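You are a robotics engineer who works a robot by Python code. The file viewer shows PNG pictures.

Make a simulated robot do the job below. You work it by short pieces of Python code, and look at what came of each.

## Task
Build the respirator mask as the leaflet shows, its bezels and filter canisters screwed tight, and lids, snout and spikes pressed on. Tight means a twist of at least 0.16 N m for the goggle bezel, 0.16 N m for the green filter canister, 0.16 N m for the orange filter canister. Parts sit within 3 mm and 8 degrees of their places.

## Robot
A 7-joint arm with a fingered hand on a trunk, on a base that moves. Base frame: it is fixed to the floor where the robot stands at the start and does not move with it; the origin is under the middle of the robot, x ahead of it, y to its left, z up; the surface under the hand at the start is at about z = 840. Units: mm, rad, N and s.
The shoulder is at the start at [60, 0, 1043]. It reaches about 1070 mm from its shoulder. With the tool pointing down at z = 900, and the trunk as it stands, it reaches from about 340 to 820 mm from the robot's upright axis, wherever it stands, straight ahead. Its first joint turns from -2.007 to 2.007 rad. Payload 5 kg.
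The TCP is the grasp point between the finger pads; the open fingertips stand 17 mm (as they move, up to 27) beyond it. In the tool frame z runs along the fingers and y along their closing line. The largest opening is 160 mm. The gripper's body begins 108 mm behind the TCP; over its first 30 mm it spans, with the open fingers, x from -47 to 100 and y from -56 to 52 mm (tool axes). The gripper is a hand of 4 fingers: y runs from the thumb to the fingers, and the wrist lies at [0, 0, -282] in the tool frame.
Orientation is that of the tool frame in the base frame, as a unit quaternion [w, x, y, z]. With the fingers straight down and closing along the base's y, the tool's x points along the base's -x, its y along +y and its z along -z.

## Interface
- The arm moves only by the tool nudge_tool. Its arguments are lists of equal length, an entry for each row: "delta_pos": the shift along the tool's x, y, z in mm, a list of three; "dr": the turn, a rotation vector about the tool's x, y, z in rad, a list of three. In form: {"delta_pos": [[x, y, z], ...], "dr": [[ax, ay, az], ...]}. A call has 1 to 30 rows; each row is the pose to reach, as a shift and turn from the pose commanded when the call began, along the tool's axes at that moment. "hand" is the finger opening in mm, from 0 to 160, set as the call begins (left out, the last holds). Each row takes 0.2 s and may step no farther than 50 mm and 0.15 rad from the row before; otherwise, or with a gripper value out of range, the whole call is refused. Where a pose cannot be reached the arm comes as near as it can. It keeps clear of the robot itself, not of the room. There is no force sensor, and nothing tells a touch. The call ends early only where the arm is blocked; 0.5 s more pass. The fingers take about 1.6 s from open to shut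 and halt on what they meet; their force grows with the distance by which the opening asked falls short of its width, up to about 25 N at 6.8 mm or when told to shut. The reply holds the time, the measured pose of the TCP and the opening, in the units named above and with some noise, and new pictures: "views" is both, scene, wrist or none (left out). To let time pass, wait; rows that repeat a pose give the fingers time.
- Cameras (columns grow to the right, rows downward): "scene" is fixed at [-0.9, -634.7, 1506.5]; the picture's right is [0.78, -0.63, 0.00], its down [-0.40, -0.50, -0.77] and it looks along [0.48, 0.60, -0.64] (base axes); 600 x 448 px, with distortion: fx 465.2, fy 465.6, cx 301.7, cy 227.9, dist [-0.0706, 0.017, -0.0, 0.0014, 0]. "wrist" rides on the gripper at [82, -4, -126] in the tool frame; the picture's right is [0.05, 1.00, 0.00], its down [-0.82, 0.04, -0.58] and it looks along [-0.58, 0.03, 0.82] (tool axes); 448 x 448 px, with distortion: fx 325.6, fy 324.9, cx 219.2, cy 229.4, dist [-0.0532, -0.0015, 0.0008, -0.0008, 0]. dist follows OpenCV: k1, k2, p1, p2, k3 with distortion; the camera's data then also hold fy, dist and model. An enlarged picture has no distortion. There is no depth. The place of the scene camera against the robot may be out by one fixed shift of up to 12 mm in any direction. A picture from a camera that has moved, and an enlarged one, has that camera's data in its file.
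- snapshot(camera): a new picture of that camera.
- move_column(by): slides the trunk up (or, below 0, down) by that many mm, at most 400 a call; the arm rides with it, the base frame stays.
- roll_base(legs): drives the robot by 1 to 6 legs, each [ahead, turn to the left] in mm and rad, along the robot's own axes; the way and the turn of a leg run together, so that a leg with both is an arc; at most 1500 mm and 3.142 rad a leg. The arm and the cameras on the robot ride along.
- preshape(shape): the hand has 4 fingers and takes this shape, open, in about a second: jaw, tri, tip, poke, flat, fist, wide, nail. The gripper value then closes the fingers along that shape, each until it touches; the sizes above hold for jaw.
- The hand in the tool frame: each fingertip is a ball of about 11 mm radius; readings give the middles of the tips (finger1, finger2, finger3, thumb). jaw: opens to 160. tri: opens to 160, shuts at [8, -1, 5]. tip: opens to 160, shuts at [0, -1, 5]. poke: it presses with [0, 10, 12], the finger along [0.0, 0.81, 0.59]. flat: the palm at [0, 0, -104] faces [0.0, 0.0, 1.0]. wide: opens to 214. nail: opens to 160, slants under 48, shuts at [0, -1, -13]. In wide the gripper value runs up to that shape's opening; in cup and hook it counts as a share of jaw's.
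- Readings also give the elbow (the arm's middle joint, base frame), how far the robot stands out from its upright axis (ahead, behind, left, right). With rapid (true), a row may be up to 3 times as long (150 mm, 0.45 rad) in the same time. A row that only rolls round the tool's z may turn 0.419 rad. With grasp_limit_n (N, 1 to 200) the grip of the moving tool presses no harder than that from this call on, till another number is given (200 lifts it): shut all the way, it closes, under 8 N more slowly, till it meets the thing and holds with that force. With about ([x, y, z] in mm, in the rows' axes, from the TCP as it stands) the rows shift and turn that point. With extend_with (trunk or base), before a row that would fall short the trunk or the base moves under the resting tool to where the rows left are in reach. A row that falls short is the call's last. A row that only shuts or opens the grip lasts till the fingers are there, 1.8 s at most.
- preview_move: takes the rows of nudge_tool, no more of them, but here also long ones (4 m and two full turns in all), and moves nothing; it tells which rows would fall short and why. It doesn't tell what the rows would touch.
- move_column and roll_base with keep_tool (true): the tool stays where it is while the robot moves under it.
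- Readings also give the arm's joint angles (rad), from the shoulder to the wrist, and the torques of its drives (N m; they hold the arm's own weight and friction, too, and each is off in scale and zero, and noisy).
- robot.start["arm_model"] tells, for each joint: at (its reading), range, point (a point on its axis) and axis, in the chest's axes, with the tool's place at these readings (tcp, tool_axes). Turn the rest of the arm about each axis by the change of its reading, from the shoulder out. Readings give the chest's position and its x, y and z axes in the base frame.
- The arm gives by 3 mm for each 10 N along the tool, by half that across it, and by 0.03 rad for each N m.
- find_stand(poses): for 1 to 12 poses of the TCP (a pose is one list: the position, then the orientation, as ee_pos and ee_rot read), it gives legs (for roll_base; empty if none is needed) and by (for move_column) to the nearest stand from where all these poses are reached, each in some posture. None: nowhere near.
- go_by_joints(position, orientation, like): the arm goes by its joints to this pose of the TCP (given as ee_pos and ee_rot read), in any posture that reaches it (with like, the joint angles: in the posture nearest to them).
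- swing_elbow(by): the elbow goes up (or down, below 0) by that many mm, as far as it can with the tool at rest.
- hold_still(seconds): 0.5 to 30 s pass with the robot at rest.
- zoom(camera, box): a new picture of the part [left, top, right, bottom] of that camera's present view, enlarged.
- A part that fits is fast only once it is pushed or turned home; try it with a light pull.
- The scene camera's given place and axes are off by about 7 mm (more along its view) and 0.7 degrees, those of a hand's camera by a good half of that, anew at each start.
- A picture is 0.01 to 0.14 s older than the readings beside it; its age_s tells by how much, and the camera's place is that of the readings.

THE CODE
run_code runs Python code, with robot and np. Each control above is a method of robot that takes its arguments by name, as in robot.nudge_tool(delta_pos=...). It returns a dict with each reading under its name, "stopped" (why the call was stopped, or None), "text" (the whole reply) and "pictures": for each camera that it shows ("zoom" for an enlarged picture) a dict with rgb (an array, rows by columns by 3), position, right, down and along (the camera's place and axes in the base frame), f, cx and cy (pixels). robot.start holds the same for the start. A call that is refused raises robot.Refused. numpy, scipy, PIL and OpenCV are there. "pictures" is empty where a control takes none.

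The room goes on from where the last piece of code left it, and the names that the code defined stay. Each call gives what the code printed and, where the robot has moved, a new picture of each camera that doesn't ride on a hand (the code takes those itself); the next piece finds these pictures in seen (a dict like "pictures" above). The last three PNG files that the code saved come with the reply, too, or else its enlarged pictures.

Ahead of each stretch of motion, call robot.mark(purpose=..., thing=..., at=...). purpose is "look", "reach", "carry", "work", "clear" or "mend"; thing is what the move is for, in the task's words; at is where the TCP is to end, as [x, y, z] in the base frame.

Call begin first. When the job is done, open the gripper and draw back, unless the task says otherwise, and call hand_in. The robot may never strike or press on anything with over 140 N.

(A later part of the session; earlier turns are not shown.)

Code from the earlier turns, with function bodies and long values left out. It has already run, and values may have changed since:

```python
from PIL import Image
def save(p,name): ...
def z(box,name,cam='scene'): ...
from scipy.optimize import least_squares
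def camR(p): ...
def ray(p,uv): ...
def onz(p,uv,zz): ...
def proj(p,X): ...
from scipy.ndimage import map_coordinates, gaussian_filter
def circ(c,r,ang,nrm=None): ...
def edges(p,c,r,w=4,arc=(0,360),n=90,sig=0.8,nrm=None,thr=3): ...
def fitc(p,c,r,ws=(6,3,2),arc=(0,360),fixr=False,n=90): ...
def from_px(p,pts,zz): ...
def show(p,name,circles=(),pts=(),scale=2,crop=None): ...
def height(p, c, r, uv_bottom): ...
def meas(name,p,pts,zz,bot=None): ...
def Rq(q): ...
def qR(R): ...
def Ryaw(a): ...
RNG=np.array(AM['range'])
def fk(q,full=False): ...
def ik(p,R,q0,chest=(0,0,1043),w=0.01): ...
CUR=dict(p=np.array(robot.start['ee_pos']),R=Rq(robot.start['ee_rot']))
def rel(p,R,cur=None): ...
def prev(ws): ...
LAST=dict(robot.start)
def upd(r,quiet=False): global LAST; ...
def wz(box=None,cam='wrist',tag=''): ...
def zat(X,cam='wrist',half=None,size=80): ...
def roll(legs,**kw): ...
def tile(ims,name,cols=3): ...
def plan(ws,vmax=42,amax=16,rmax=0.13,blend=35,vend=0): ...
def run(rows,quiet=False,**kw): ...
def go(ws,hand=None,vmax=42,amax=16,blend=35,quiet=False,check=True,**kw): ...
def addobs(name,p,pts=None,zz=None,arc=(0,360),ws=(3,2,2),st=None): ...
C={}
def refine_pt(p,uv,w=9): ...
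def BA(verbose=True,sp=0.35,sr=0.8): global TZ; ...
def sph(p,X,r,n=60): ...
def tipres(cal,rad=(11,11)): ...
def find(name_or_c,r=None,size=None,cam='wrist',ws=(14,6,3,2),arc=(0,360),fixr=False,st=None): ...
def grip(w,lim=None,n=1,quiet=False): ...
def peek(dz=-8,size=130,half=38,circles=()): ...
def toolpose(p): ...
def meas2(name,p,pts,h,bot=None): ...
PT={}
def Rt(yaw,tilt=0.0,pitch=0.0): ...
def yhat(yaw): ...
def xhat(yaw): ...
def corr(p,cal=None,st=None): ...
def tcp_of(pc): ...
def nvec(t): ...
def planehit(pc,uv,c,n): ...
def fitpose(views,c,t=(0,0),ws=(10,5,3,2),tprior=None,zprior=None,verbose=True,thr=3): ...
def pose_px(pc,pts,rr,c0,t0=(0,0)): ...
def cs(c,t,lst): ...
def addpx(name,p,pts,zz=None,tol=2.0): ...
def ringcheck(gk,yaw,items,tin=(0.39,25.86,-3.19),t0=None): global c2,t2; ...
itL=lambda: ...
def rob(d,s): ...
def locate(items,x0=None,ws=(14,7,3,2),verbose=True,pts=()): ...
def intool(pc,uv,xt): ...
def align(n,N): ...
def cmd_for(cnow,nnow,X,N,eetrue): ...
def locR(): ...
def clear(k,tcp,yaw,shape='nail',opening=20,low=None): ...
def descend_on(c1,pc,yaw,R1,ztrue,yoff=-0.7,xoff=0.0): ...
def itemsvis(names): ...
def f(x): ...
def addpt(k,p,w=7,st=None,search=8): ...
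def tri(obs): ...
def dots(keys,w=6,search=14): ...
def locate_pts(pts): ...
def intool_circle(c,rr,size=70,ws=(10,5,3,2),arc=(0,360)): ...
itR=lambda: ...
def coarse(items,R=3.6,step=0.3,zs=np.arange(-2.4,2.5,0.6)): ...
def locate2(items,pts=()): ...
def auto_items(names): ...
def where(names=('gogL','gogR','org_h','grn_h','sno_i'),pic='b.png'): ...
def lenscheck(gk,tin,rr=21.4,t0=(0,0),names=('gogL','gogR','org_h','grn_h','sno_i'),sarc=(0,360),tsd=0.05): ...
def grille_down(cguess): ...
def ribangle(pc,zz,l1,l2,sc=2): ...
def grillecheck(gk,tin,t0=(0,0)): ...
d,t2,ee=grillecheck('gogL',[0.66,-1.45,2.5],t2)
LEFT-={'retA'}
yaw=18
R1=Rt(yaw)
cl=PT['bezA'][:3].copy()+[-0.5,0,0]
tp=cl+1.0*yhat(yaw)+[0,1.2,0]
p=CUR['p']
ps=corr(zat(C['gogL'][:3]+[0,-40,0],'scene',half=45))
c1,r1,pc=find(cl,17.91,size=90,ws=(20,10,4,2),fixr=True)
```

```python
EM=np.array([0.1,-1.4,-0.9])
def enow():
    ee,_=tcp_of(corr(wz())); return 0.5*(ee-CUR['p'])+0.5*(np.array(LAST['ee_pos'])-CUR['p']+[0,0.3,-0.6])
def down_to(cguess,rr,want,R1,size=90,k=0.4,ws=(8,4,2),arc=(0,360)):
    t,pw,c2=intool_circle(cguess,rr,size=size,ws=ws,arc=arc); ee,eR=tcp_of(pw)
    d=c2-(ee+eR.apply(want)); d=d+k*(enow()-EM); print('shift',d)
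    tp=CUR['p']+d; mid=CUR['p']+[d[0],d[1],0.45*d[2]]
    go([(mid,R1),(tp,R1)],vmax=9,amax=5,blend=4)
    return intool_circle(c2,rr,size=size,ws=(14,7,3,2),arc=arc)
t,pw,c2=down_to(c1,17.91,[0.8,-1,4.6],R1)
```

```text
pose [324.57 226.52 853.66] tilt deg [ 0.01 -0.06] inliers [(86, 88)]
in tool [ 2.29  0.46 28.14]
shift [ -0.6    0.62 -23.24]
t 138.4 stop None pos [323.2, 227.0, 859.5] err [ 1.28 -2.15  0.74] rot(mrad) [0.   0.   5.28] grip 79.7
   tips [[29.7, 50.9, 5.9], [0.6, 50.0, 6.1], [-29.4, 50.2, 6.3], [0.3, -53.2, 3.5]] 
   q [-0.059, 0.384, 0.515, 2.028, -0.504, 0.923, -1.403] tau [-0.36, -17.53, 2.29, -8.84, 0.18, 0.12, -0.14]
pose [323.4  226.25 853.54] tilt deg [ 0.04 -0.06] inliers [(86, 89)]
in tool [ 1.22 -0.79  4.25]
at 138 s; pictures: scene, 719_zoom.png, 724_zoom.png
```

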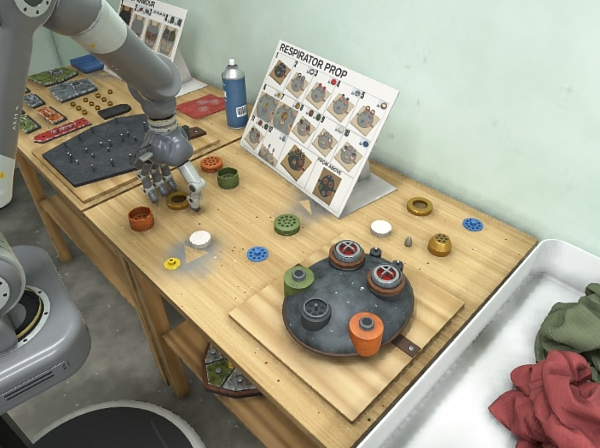

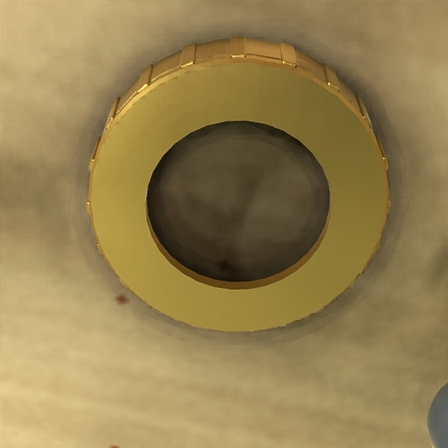

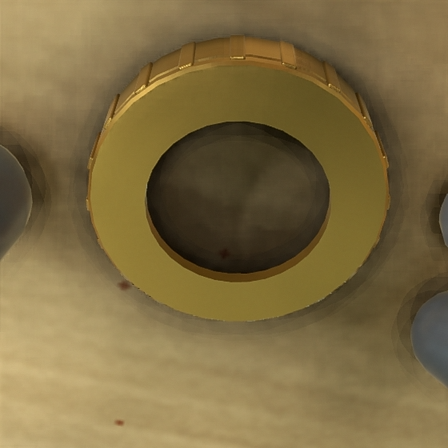

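```python
r=grip(0,10,n=12)
t,pw,c2=intool_circle(c2,17.91,size=120)
a,b=peek(-5,size=130)
```

```text
t 142.0 stop None pos [323.1, 227.3, 859.7] err [ 1.18 -1.85  0.94] rot(mrad) [0.   0.   5.28] grip 41.6
   tips [[29.6, 21.8, 6.7], [0.5, 36.3, 6.7], [-30.4, 19.0, 5.5], [0.5, -39.7, 3.2]] 
   q [-0.059, 0.384, 0.515, 2.028, -0.504, 0.925, -1.403] tau [0.0, -16.6, 1.47, -9.36, 0.08, 0.19, -0.33]
pose [323.51 226.17 853.56] tilt deg [ 0.07 -0.55] inliers [(85, 90)]
in tool [ 1.2  -1.2   4.41]
at 142 s; pictures: scene, a.png
```

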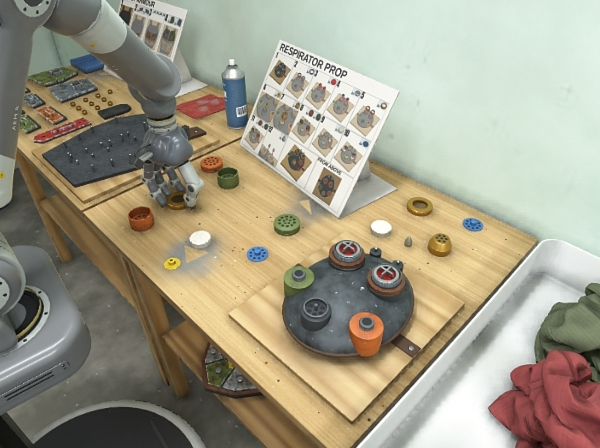

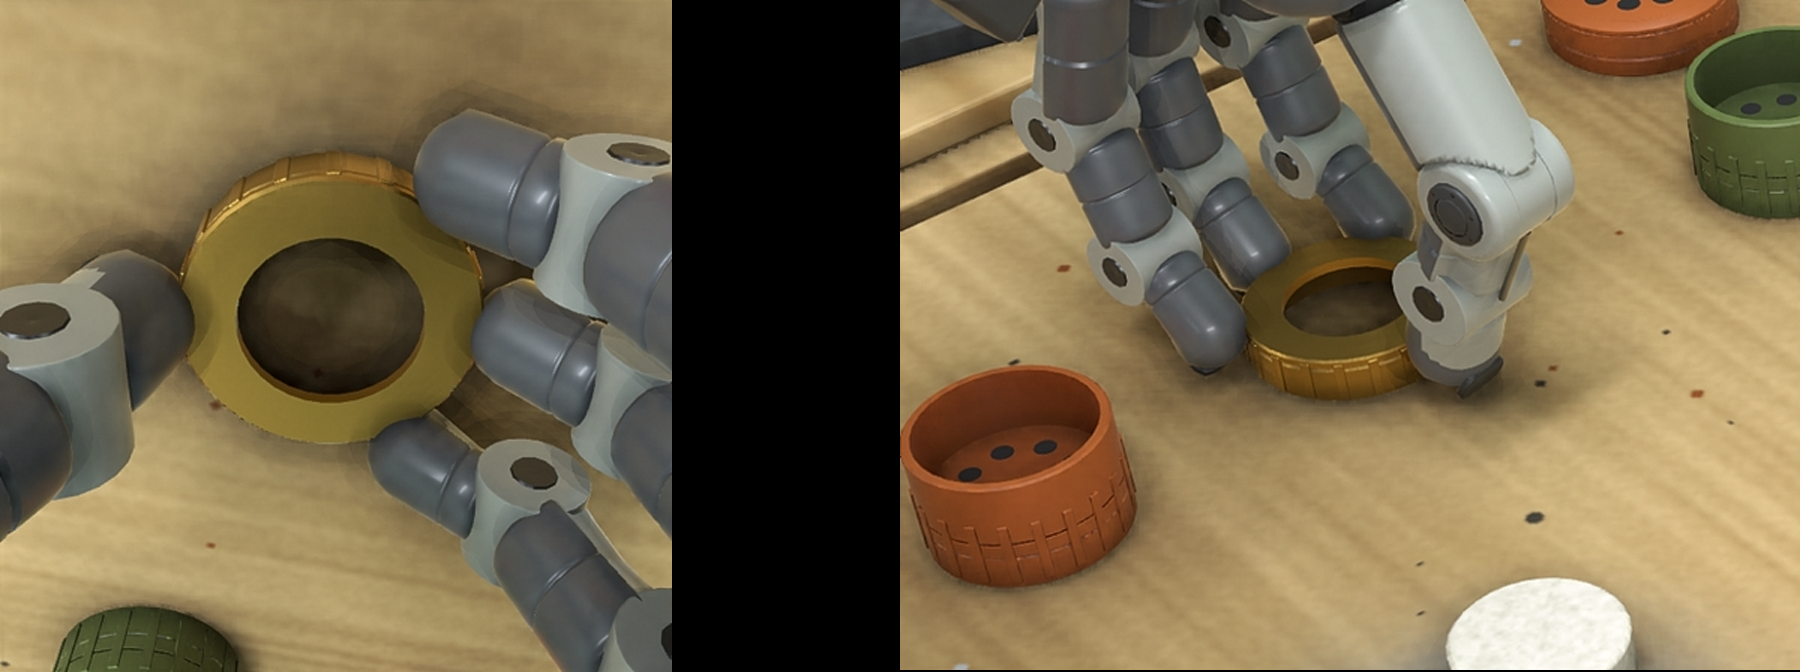

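```python
robot.mark(purpose='carry',thing='first goggle bezel',at=[441,-218,952])
p=CUR['p'].copy()
r=run([(p+[0,0,h],R1) for h in (4,10,18)])
def heldpose(tin,rr,size=90,tsd=0.1,t0=(0,0),ws=(14,8,4,2),st=None,extra=()):
    ee,eR=tcp_of(corr(wz())); pw=corr(zat(ee+eR.apply(tin),size=size),st=st)
    if st is not None: ee=ee+st[3:]
    c2,t2=fitpose([(pw,[(rr,0,(0,360))]+list(extra))],ee+eR.apply(tin),t0,ws=ws,tprior=(np.zeros(2),tsd))
    tin=eR.inv().apply(c2-ee); print('in tool',tin,'axis in tool',eR.inv().apply(nvec(t2)).round(3)); return c2,t2,tin,pw
c2,t2,tin,pw=heldpose([1.2,-1.2,4.4],17.91)
a,b=peek(-5,size=130)
```

```text
t 143.0 stop None pos [322.2, 227.9, 875.7] err [ 0.28 -1.25 -1.06] rot(mrad) [ 0.31 -1.98  5.28] grip 41.6
   tips [[29.6, 21.8, 6.7], [0.5, 36.3, 6.7], [-30.4, 19.0, 5.5], [0.5, -39.7, 3.2]] 
   q [-0.049, 0.354, 0.527, 2.016, -0.496, 0.969, -1.435] tau [0.28, -16.37, 1.88, -10.04, 0.13, 0.21, -0.17]
pose [323.42 227.8  870.24] tilt deg [ 0.52 -1.17] inliers [(88, 90)]
in tool [ 1.26 -1.21  4.39] axis in tool [ 0.02 -0.   -1.  ]
at 143 s; pictures: scene, a.png
```

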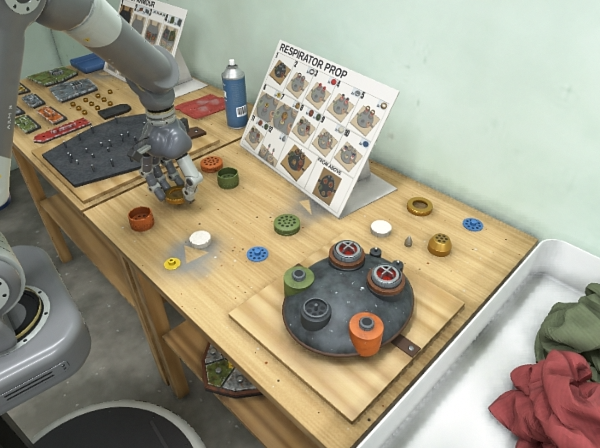

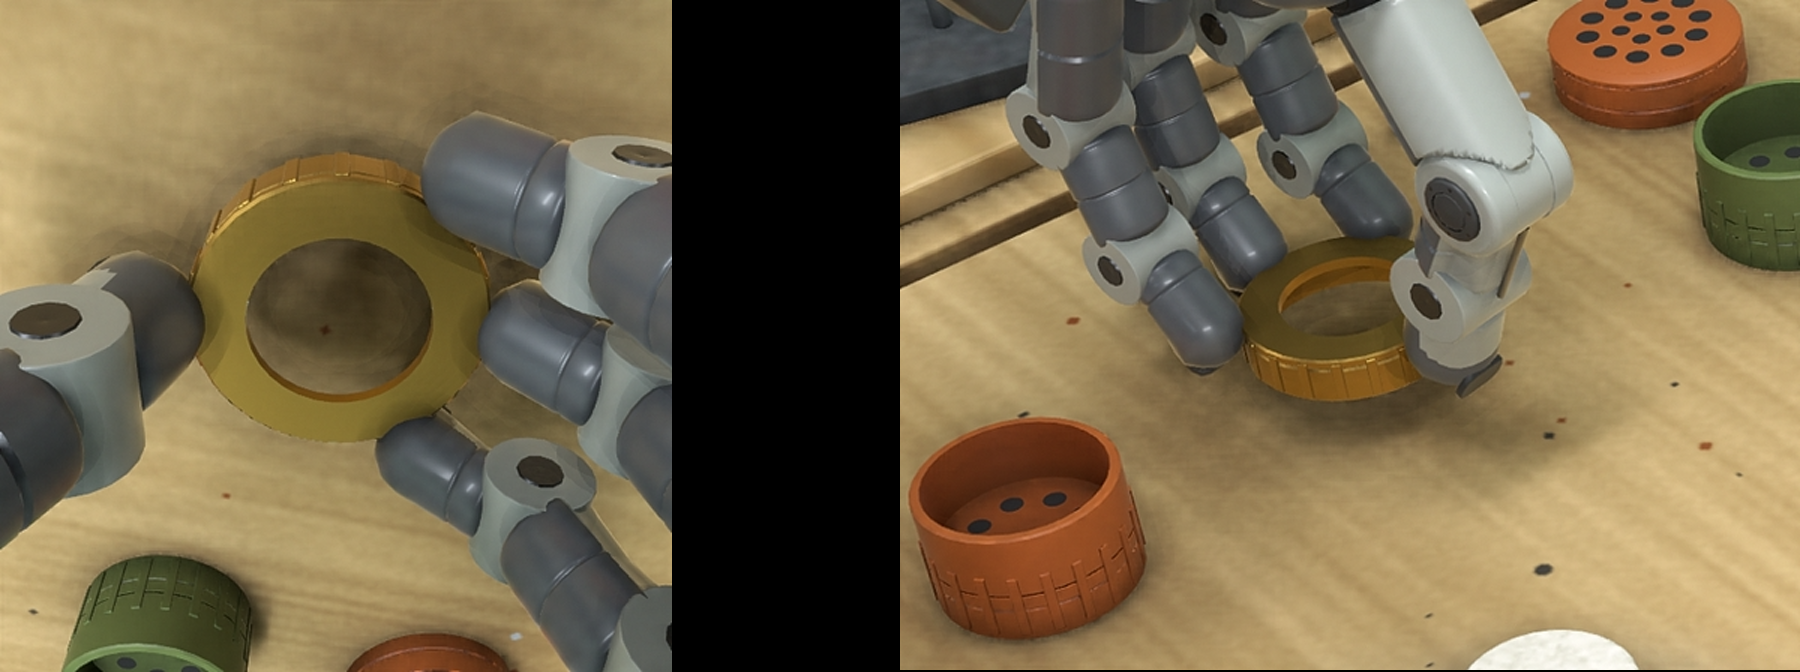

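```python
yaw=22; R1=Rt(yaw); G=C['gogL'][:3]
tp=G+[0,0,18.4]-R1.apply(tin)-EM
p=CUR['p']
r=go([([p[0]+10,p[1]-30,955],CUR['R']),([tp[0]-30,tp[1]+110,1000],R1),([tp[0],tp[1],992],R1),(tp,R1)],vmax=40,amax=10,blend=45)
def capcheck(gk,tin,rr,names=('gogL','gogR','org_h','grn_h','sno_i'),size=100,extra=(),ro=29):
    G=C[gk][:3]; st,ee,eR=where(names)
    c2,t2,tin2,pw=heldpose(tin,rr,size=size,st=st,ws=(8,4,2),extra=extra); print('offset',c2-G)
    ps=corr(zat(G,'scene',half=38))
    tile([show(pw,None,cs(c2,t2,[(rr,0)])+[(G,C[gk][3])],scale=2),show(ps,None,cs(c2,t2,[(rr,0),(ro,0)]),scale=2,crop=(75,0,525,447))],'a.png',2)
    return c2-G,t2,tin2,ee
d,t2,tin,ee=capcheck('gogL',tin,17.91)
```

```text
t 146.8 stop None pos [442.6, -218.8, 965.5] err [ 0.54 -2.76  0.21] rot(mrad) [0.   0.   0.23] grip 42.2
   tips [[30.0, 20.8, 5.3], [0.5, 36.3, 6.7], [-30.4, 19.0, 5.5], [0.5, -39.7, 3.2]] 
   q [0.6, 0.45, 0.276, 1.569, -0.51, 1.346, -2.628] tau [0.12, -22.71, 0.81, -11.16, 0.05, 0.15, -0.13]
locate [-0.09  0.13  0.39 -1.01  0.91 -1.21] [(22, 38), (64, 68), (57, 57)]
['gogL', 'gogR', 'grn_h'] tcp-cmd [ 0.35 -1.67 -0.34]
pose [ 442.05 -219.16  960.61] tilt deg [0.28 0.65] inliers [(90, 90)]
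in tool [ 0.87 -1.21  4.34] axis in tool [-0.01 -0.01 -1.  ]
offset [ 0.61 -0.13 19.  ]
at 147 s; pictures: scene, b.png, a.png
```

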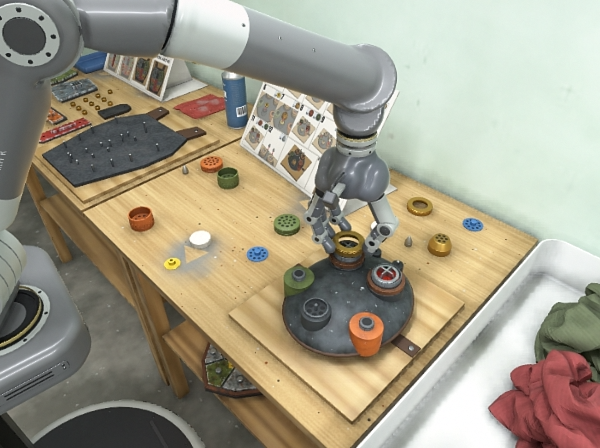

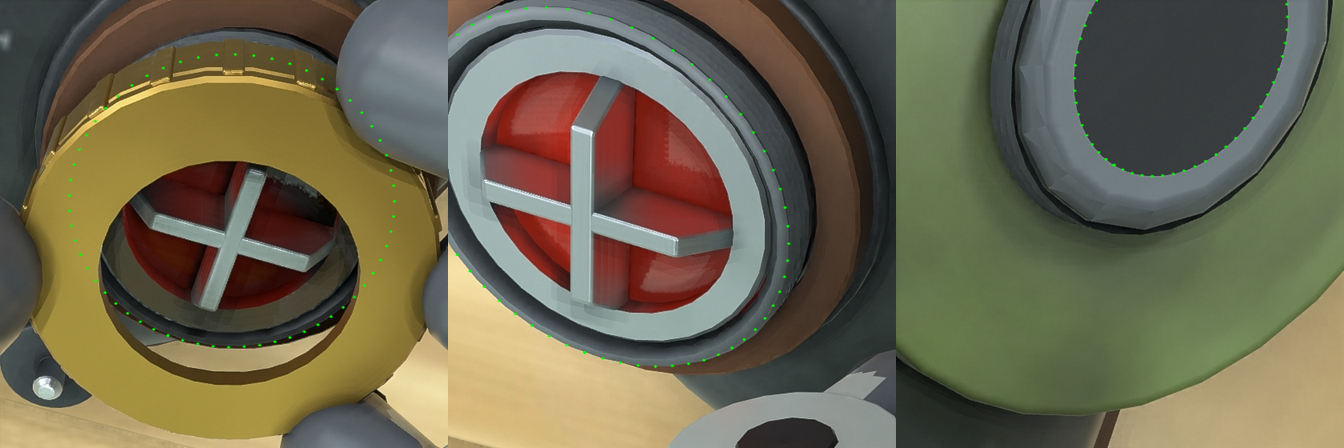

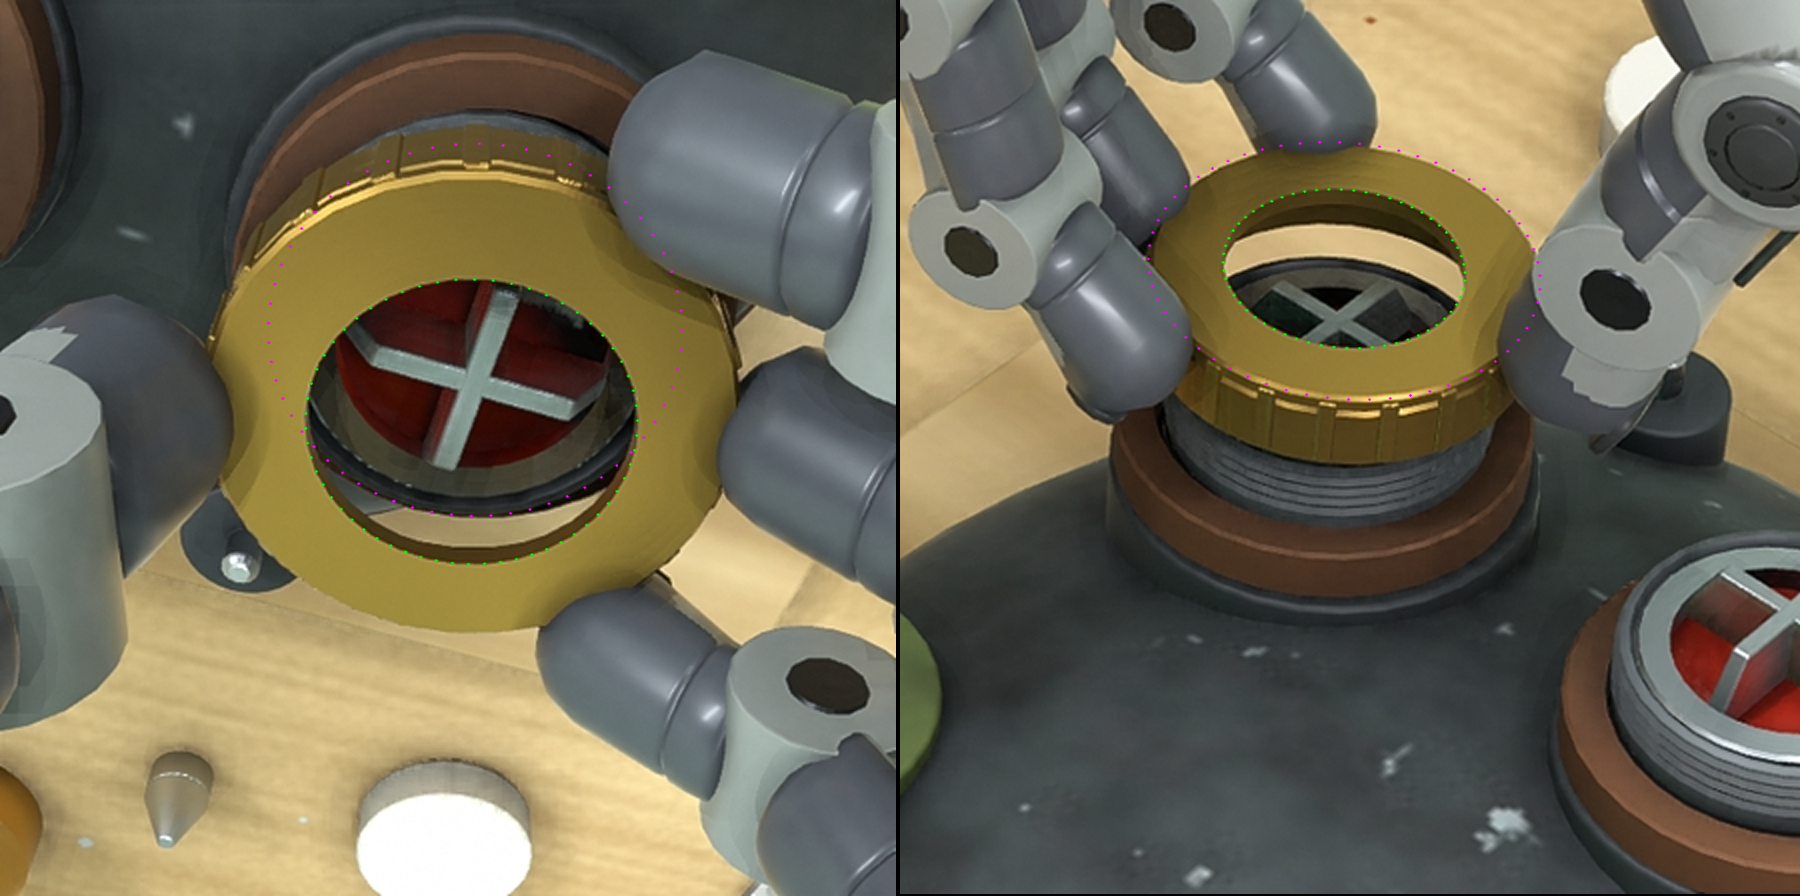

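```python
p=CUR['p']+[-0.5,0.3,0]
r=run([(p+[0,0,h],R1) for h in (-2.5,-5,-7.5,-10,-12,-13.3)])
d,t2,tin,ee=capcheck('gogL',tin,17.91,names=('gogR','org_h','grn_h','sno_i'))
```

```text
t 148.3 stop None pos [441.9, -217.5, 955.4] err [ 0.34 -1.76  3.41] rot(mrad) [-1.58 -2.34 -3.69] grip 42.1
   tips [[30.0, 20.8, 5.3], [0.5, 36.3, 6.7], [-30.4, 19.0, 5.5], [0.5, -39.7, 3.2]] 
   q [0.599, 0.457, 0.276, 1.587, -0.503, 1.312, -2.611] tau [-1.91, -17.84, 1.3, -8.71, 0.53, 0.12, -0.23]
locate [-0.13 -0.05  0.24  0.08  0.23  0.77] [(49, 52), (57, 57)]
['gogR', 'grn_h'] tcp-cmd [ 0.31 -1.54  2.88]
pose [ 441.3  -218.97  951.78] tilt deg [-0.03 -0.24] inliers [(90, 90)]
in tool [ 1.16 -1.34  3.1 ] axis in tool [ 0. -0. -1.]
offset [-0.14  0.06 10.17]
at 148 s; pictures: scene, b.png, a.png
```

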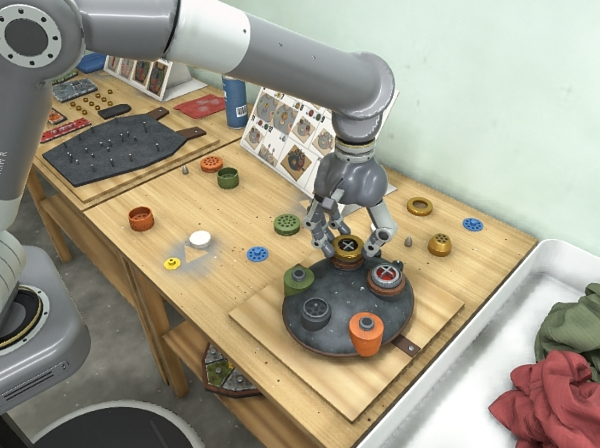

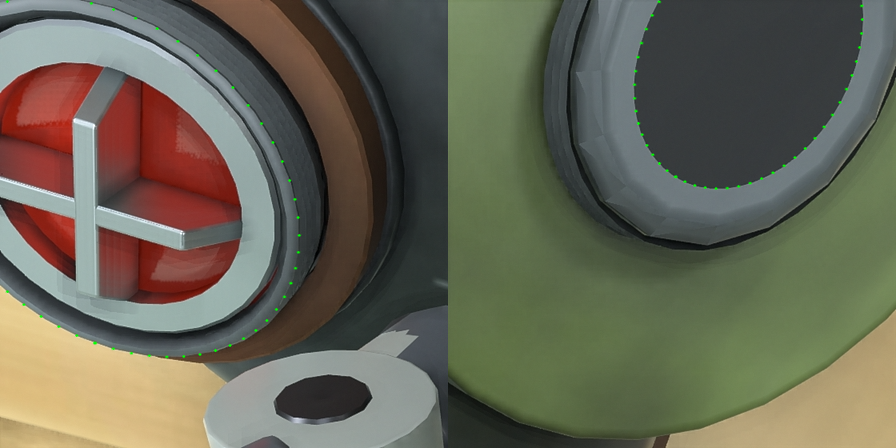

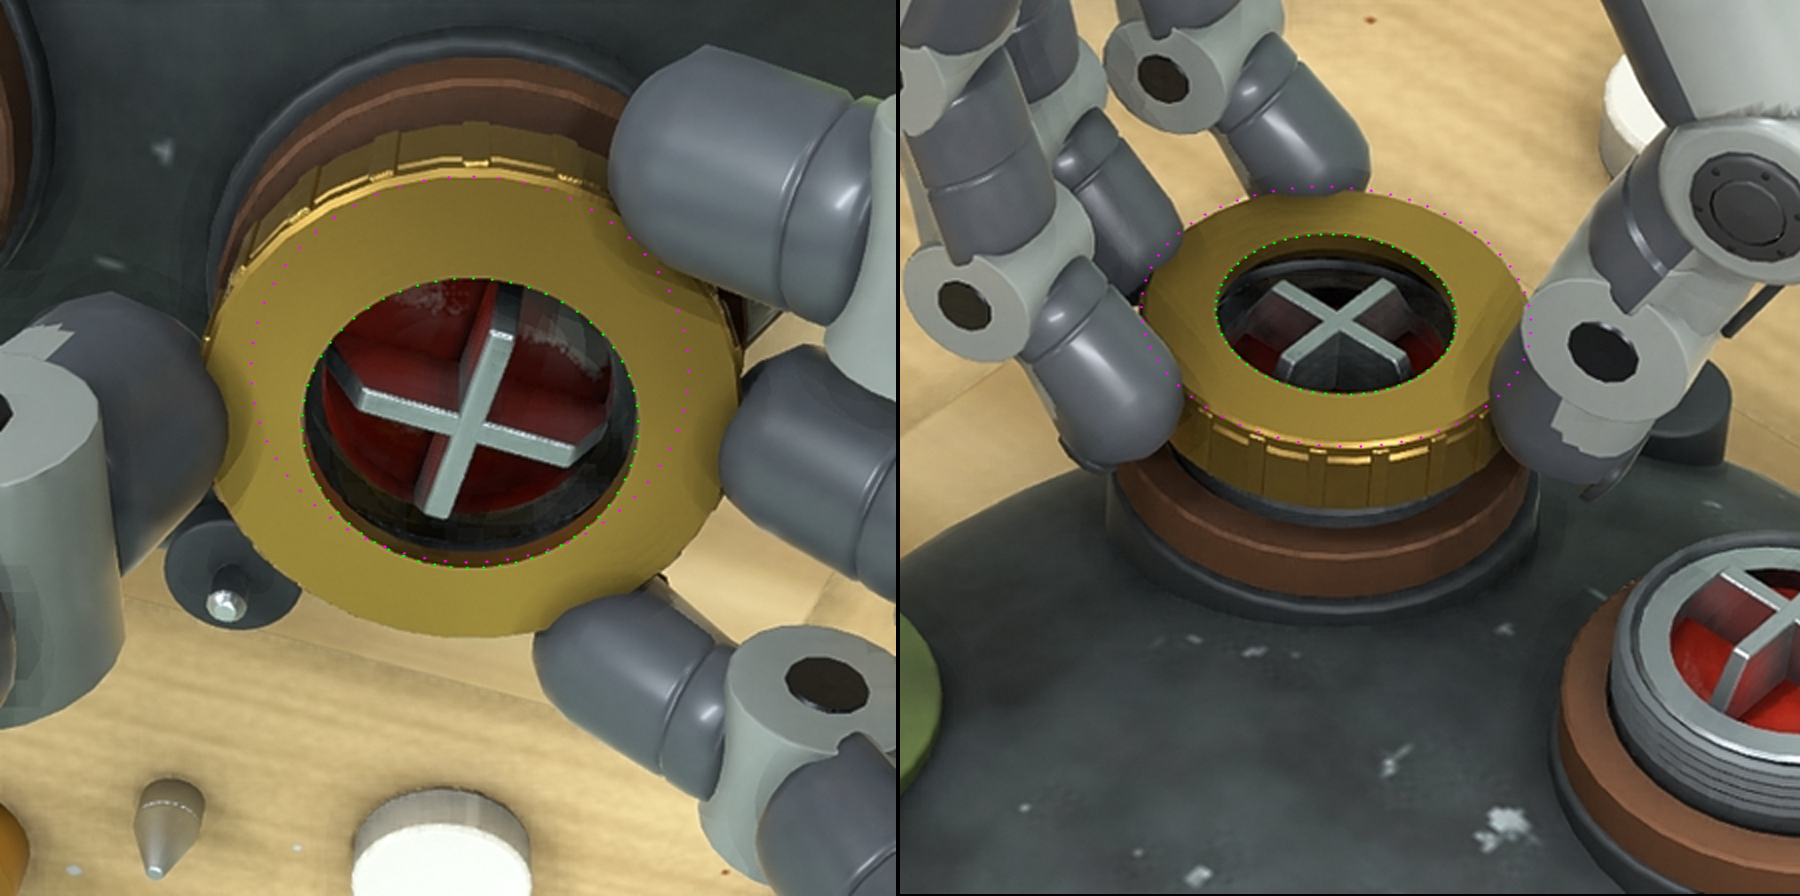

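```python
def screw(deg,tin,dz=0.0,step=0.14,ease=True,**kw):
    global yaw
    t=np.array([tin[0],tin[1],0.]); cen=CUR['p']+CUR['R'].apply(t); a=np.radians(abs(deg))
    for N in range(1,31):
        v=np.minimum(np.minimum(np.arange(1,N+1)*0.06,np.arange(N,0,-1)*0.06),step)
        if v.sum()>=a: break
    else: raise Exception('too long')
    s=np.cumsum(v)/v.sum(); rows=[]
    for u in s:
        R=Rt(yaw-deg*u); rows.append((cen-R.apply(t)+[0,0,dz*u],R))
    tx=prev(rows)['text']
    if 'every row is in reach' not in tx: raise Exception(tx)
    yaw=yaw-deg
    return run(rows,**kw)
def knurl(pw,c2,r0=29.2,dz=-2.2,n=20):
    """phase of the knurl ribs (deg, world) from the side facing the camera"""
    a0=np.degrees(np.arctan2(*(pw['position']-c2)[1::-1])); ang=np.radians(a0+np.linspace(-36,36,288,endpoint=False))
    im=pw['rgb'].astype(float).mean(2); rows=[]
    for z_ in np.arange(-8,0.1,0.25):
        uv=proj(pw,circ(c2+[0,0,z_],r0,ang)); rows.append(map_coordinates(im,[uv[:,1],uv[:,0]],order=1))
    return np.array(rows),a0
robot.mark(purpose='work',thing='first goggle bezel',at=[441,-218,948])
r=screw(130,tin,dz=-0.5,grasp_limit_n=14)
d,t2,tin,ee=capcheck('gogL',tin,17.91,names=('gogR','org_h','grn_h','sno_i'))
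```

```text
t 152.3 stop None pos [443.4, -220.1, 954.7] err [ 1.5  -1.16  3.21] rot(mrad) [ 0.29 -7.21  3.16] grip 41.9
   tips [[30.1, 20.5, 6.1], [0.5, 36.3, 6.7], [-29.7, 17.4, 6.5], [0.5, -39.7, 3.2]] 
   q [0.284, 0.45, -0.148, 1.587, -0.29, 1.304, -0.503] tau [-0.67, -19.22, -2.12, -9.44, 0.2, 0.05, -0.16]
locate [ 0.91  0.05  1.65 -0.18 -0.42  0.43] [(40, 51), (90, 90), (90, 90), (43, 53)]
['gogR', 'org_h', 'grn_h', 'sno_i'] tcp-cmd [-0.12 -1.52  2.25]
pose [ 441.18 -219.14  951.1 ] tilt deg [0.07 0.05] inliers [(89, 90)]
in tool [ 1.08 -1.    2.63] axis in tool [ 0.    0.01 -1.  ]
offset [-0.26 -0.1   9.5 ]
at 152 s; pictures: scene, b.png, a.png
```

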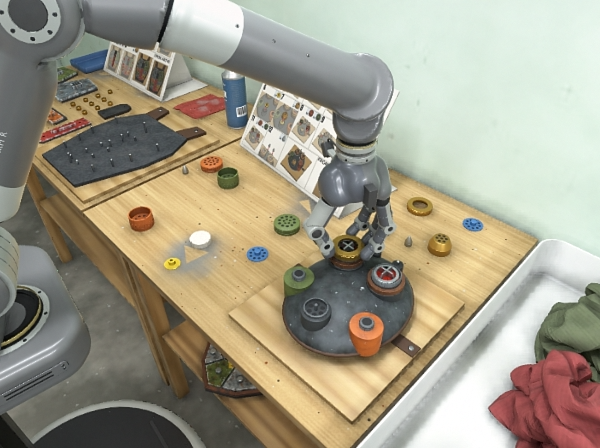

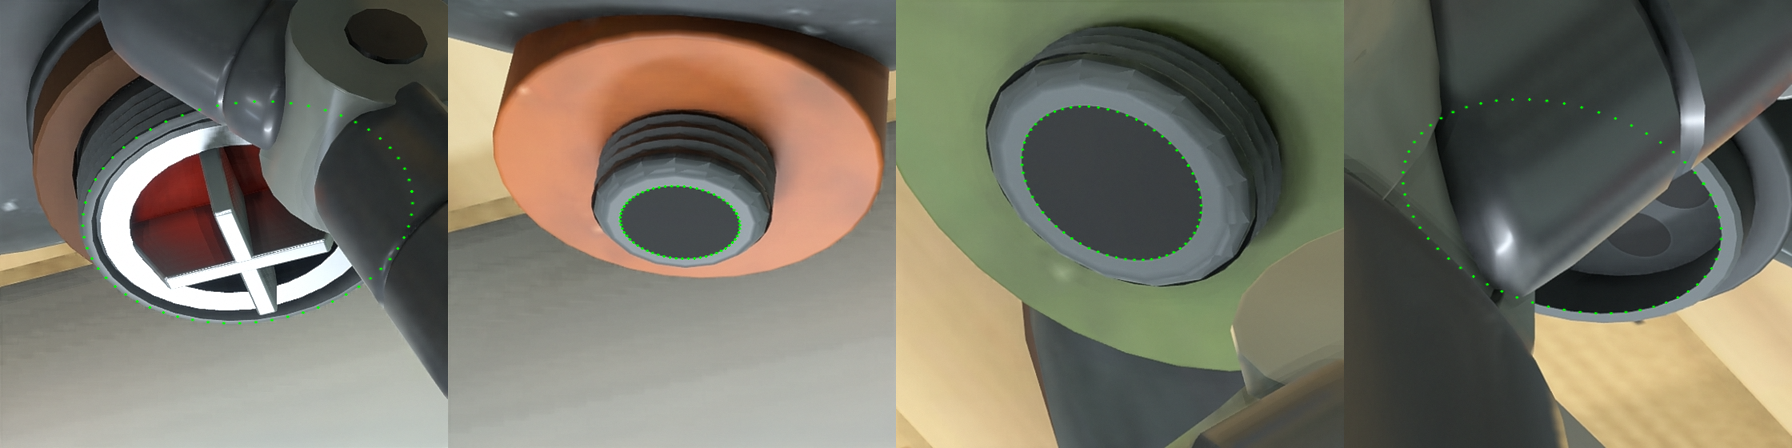

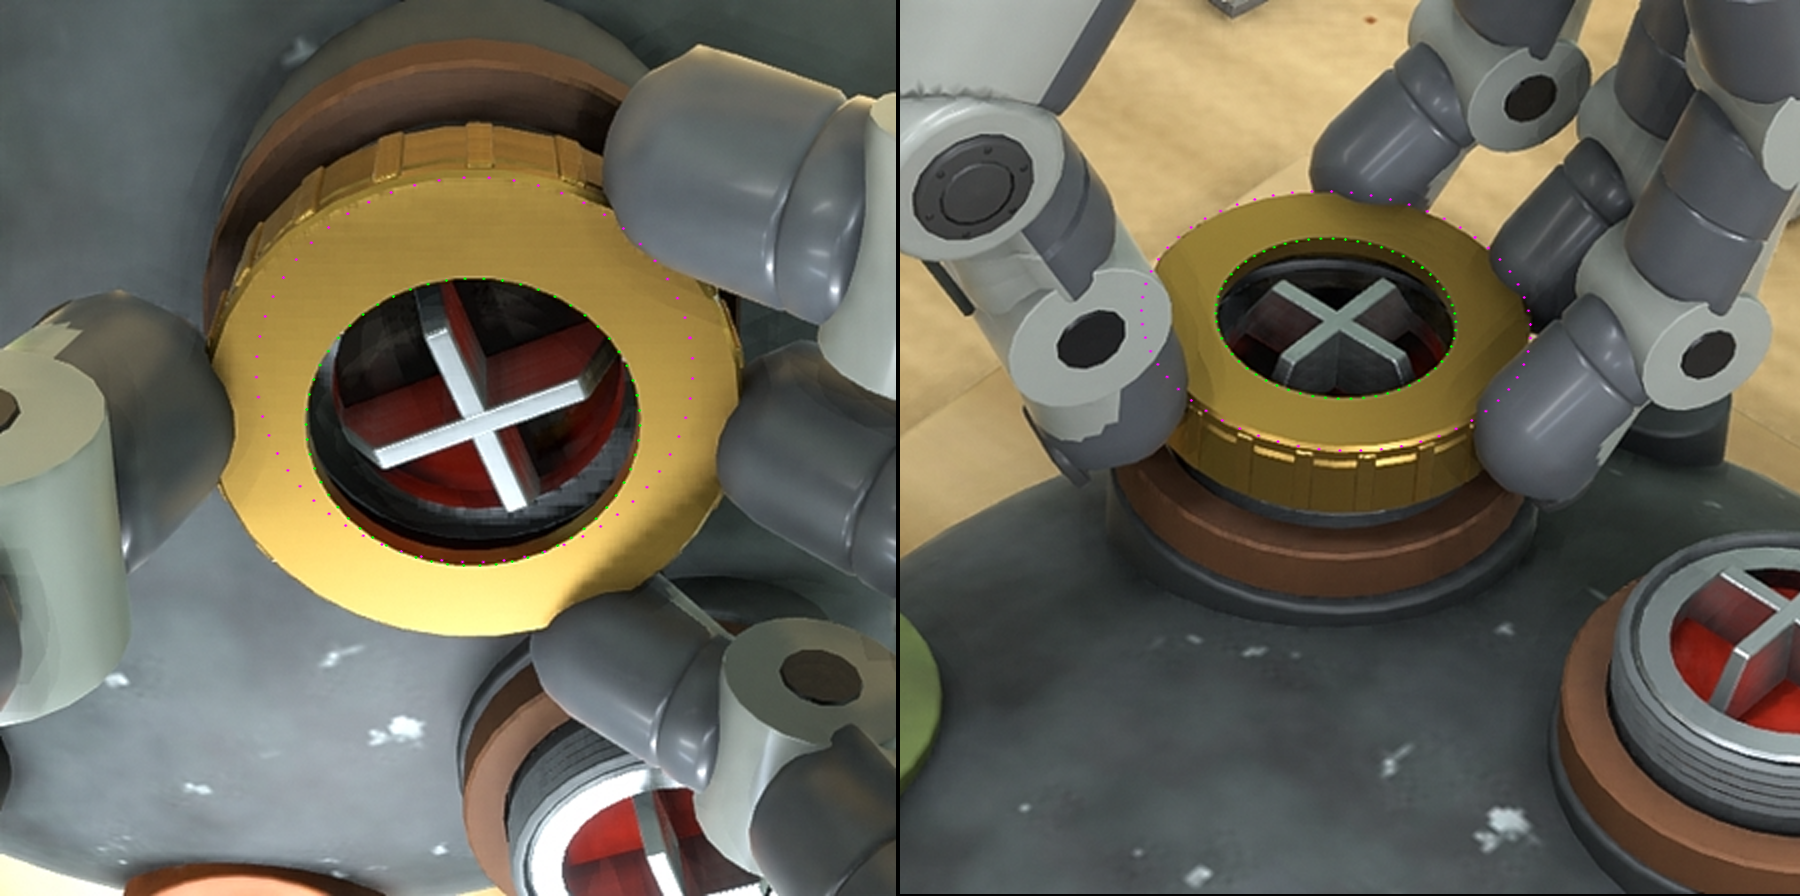

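```python
r=screw(180,tin,dz=-0.3)
def scenetop(gk,guess,rr,arc=(0,360)):
    ps=corr(zat(C[gk][:3],'scene',half=38)); G=C[gk][:3]; z_=G[2]+guess
    for w in (5,3,2):
        e=edges(ps,np.r_[G[:2],z_],rr,w,arc)
        z_=least_squares(lambda q:np.linalg.norm(onz(ps,e,q[0])[:,:2]-G[:2],axis=1)-rr,[z_],loss='cauchy',f_scale=0.15).x[0]
    print('scene: top over rim %.2f'%(z_-G[2])); return z_-G[2]
h=scenetop('gogL',8.5,17.91)
c2,t2,tin,pw=heldpose(tin,17.91,size=100,ws=(8,4,2))
ps=corr(zat(G,'scene',half=38))
tile([show(pw,None,scale=2),show(ps,None,scale=2,crop=(75,0,525,447))],'a.png',2)
```

```text
Traceback (most recent call last):
  File "code106", line 1, in <module>
    r=screw(180,tin,dz=-0.3)
  File "code105", line 12, in screw
    if 'every row is in reach' not in tx: raise Exception(tx)
                                          ^^^^^^^^^^^^^^^^^^^
Exception: would fall short: row 24 (row 24: joint 7 at its end (1 is at the shoulder); short by 0.0 mm and 0.07 rad; another posture of the arm reaches the last pose; with extend_with the robot looks for a place from which the rows are in reach)
fingertips at the last pose, as now bent (base frame): [[412.0, -240.0, 945.0], [406.0, -207.0, 945.0], [432.0, -184.0, 945.0], [477.0, -230.0, 947.0]]
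at 152 s; pictures: scene
```

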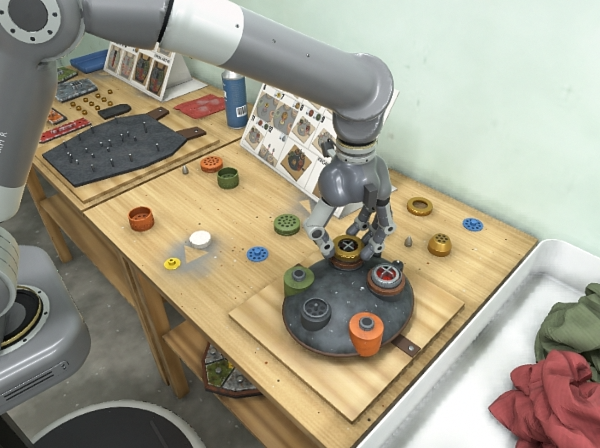

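```python
LEFT.discard('bezA')
print(LAST['joint angles'],LAST['joint torques'])
robot.mark(purpose='work',thing='goggle bezel',at=[442,-219,951])
r=screw(165,tin,dz=-0.5)
pw=wz(); Image.fromarray(pw['rgb']).resize((896,896),Image.LANCZOS).save('w.png')
tq=[]
for i in range(1):
    pass
print(r['text'])
```

```text
[0.284, 0.45, -0.148, 1.587, -0.29, 1.304, -0.503] [-0.67, -19.22, -2.12, -9.44, 0.2, 0.05, -0.16]
t 156.9 stop None pos [440.8, -218.8, 952.4] err [ 0.47 -2.32  1.41] rot(mrad) [-1.45 -1.38  7.11] grip 41.5
   tips [[29.7, 21.2, 6.1], [0.5, 36.3, 6.7], [-29.7, 17.4, 6.5], [0.5, -39.7, 3.2]] 
   q [-0.169, 0.562, -0.78, 1.588, 0.026, 1.377, 2.096] tau [-1.04, -17.16, -4.47, -7.23, 0.38, 0.83, -0.19]
t: 156.9
ee_pos: [440.8, -218.8, 952.4]
ee_rot: [0.0, -0.691, 0.723, -0.001]
grip_width: 41.5
shape: jaw
fingertips: [[29.7, 21.2, 6.1], [0.5, 36.3, 6.7], [-29.7, 17.4, 6.5], [0.5, -39.7, 3.2]]
joint angles: [-0.169, 0.562, -0.78, 1.588, 0.026, 1.377, 2.096]
joint torques: [-1.04, -17.16, -4.47, -7.23, 0.38, 0.83, -0.19]
elbow: [145.8, 12.8, 1352.8]
joints allow a turn about the tool's z of: [2.269, -5.585]
trunk travel left (down, up): [-652.0, 338.0]
robot x, y, heading: [-145.6, 3.6, 0.002]
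stands out: [676.0, 302.0, 345.0, 345.0]
chest position: [-147.9, -0.9, 1044.5]
chest axes: [[1.0, 0.0012, 0.0001], [-0.0012, 1.0, 0.0001], [-0.0001, -0.0001, 1.0]]
at 157 s; pictures: scene, w.png
```

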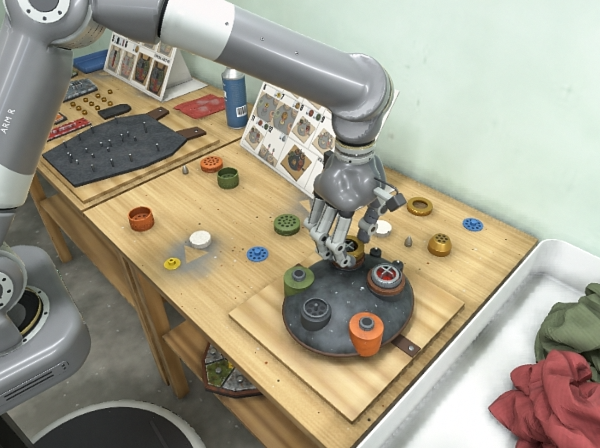

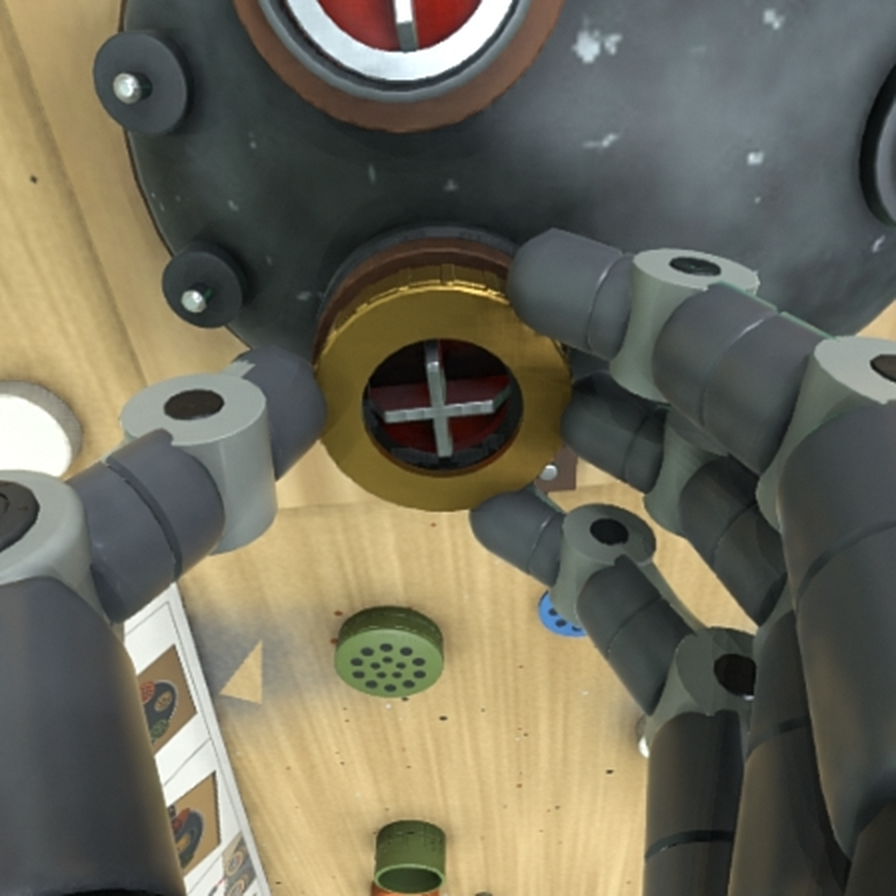

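```python
print(RNG, yaw)
def scenetop(gk,z0,rr=17.91,half=38,pic=None,ro=29.0,arc=(0,360)):
    G=C[gk][:3]; ps=corr(zat(G+[0,0,z0],'scene',half=half))
    return ps
o,t2,tin2,ee=capcheck('gogL',tin,17.91,names=('gogR','org_h','grn_h','sno_i'))
print(o,t2,tin2)
```

```text
[[-1.95  1.95]
 [-0.31  2.71]
 [-2.57  2.57]
 [ 0.03  2.57]
 [-2.86  2.86]
 [-2.86  2.86]
 [-3.    3.  ]] -273
locate [-0.02 -0.08 -0.08 -0.84  0.16 -2.05] [(31, 34), (13, 14)]
['gogR', 'grn_h'] tcp-cmd [ 0.27 -0.79 -0.25]
pose [ 441.52 -218.69  948.42] tilt deg [ 0.2  -0.09] inliers [(88, 90)]
in tool [ 1.37 -0.98  2.33] axis in tool [ 0.01  0.   -1.  ]
offset [0.08 0.34 6.82]
[0.08 0.34 6.82] [ 0. -0.] [ 1.37 -0.98  2.33]
at 157 s; pictures: b.png, a.png
```

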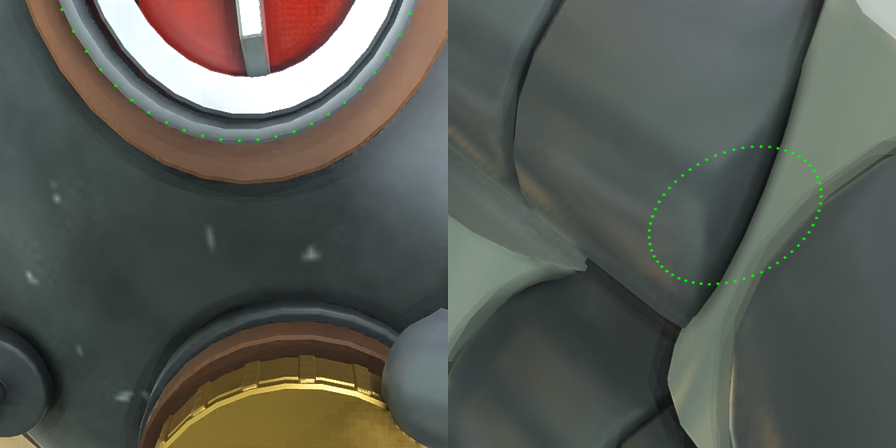

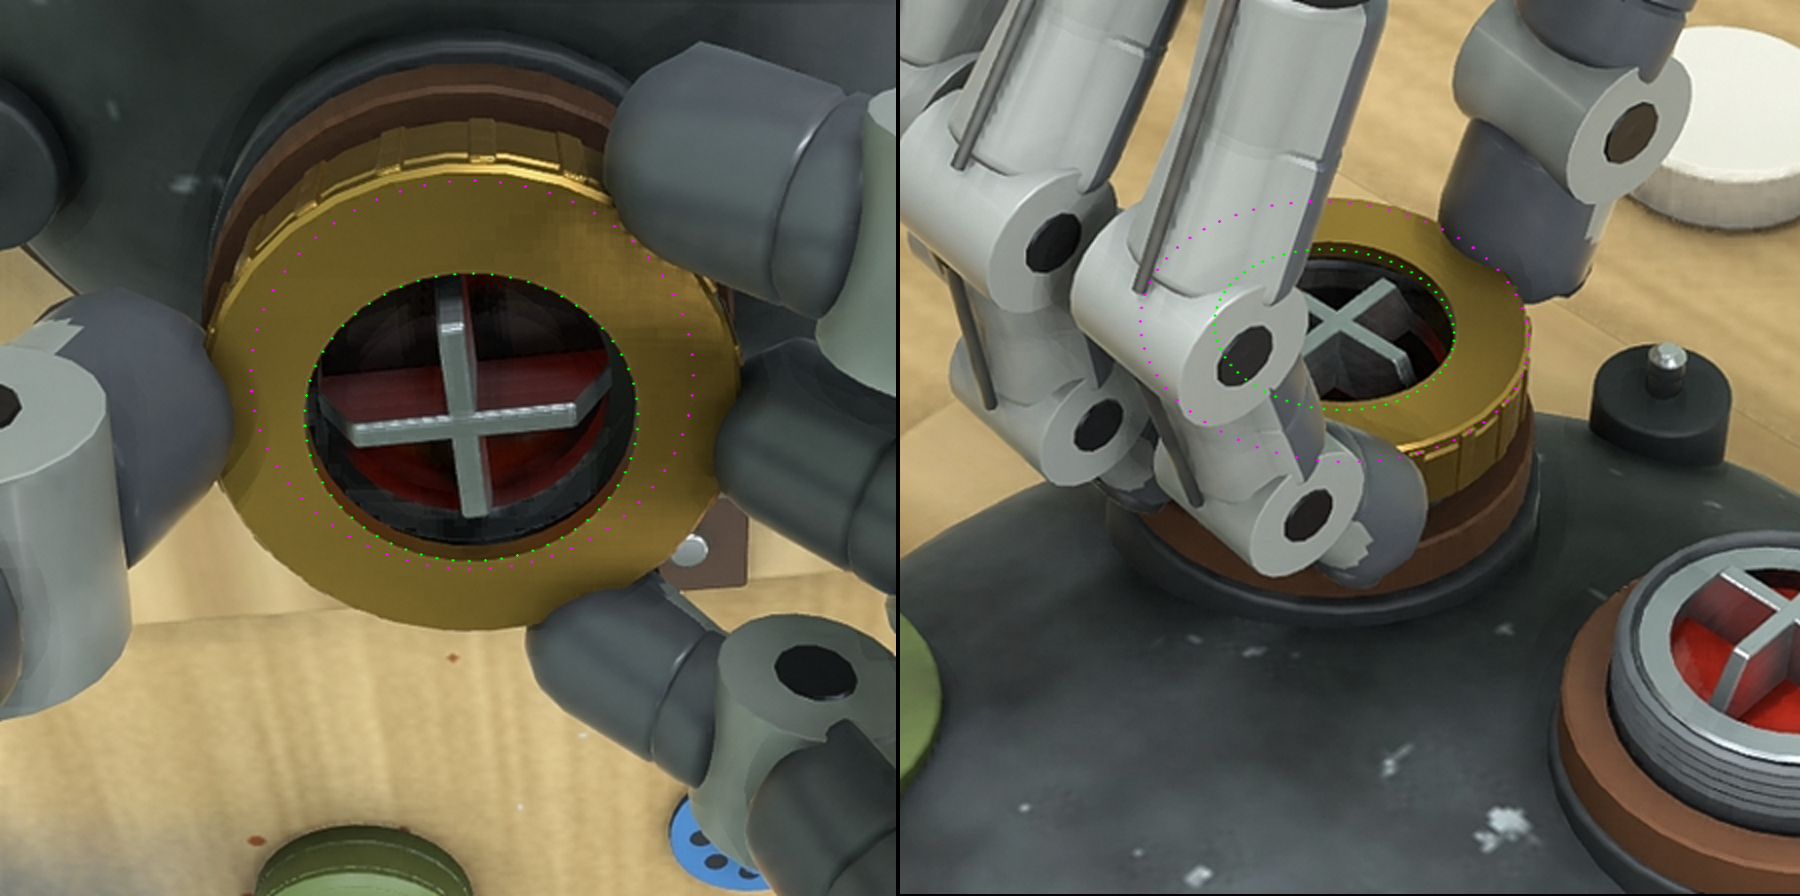

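```python
def scenetop(gk,z0,circles,half=38,ws=(9,5,3,2),pic='a.png',centre=None):
    G=(C[gk][:3] if centre is None else np.array(centre,float)).copy(); ps=corr(zat(G+[0,0,z0],'scene',half=half)); z=z0
    for w in ws:
        E=[(rr,dz,edges(ps,G+[0,0,z+dz],rr,w,arc,60)) for rr,dz,arc in circles]
        def f(x): return np.concatenate([np.linalg.norm(onz(ps,e,G[2]+x[0]+dz)[:,:2]-G[:2],axis=1)-rr for rr,dz,e in E if len(e)])
        z=least_squares(f,[z],loss='cauchy',f_scale=0.15).x[0]
    print('top above ref %.2f'%z,'inliers',int((np.abs(f([z]))<0.3).sum()),len(f([z])))
    if pic: show(ps,pic,[(G+[0,0,z+dz],rr) for rr,dz,_ in circles],scale=2)
    return z
scenetop('gogL',8.3,[(17.91,0,(0,360))])
scenetop('gogR',0,[(C['gogR'][3],0,(0,360))],pic='b.png')
```

```text
top above ref 8.63 inliers 37 42
top above ref 0.03 inliers 58 60
at 157 s; pictures: a.png, b.png
```

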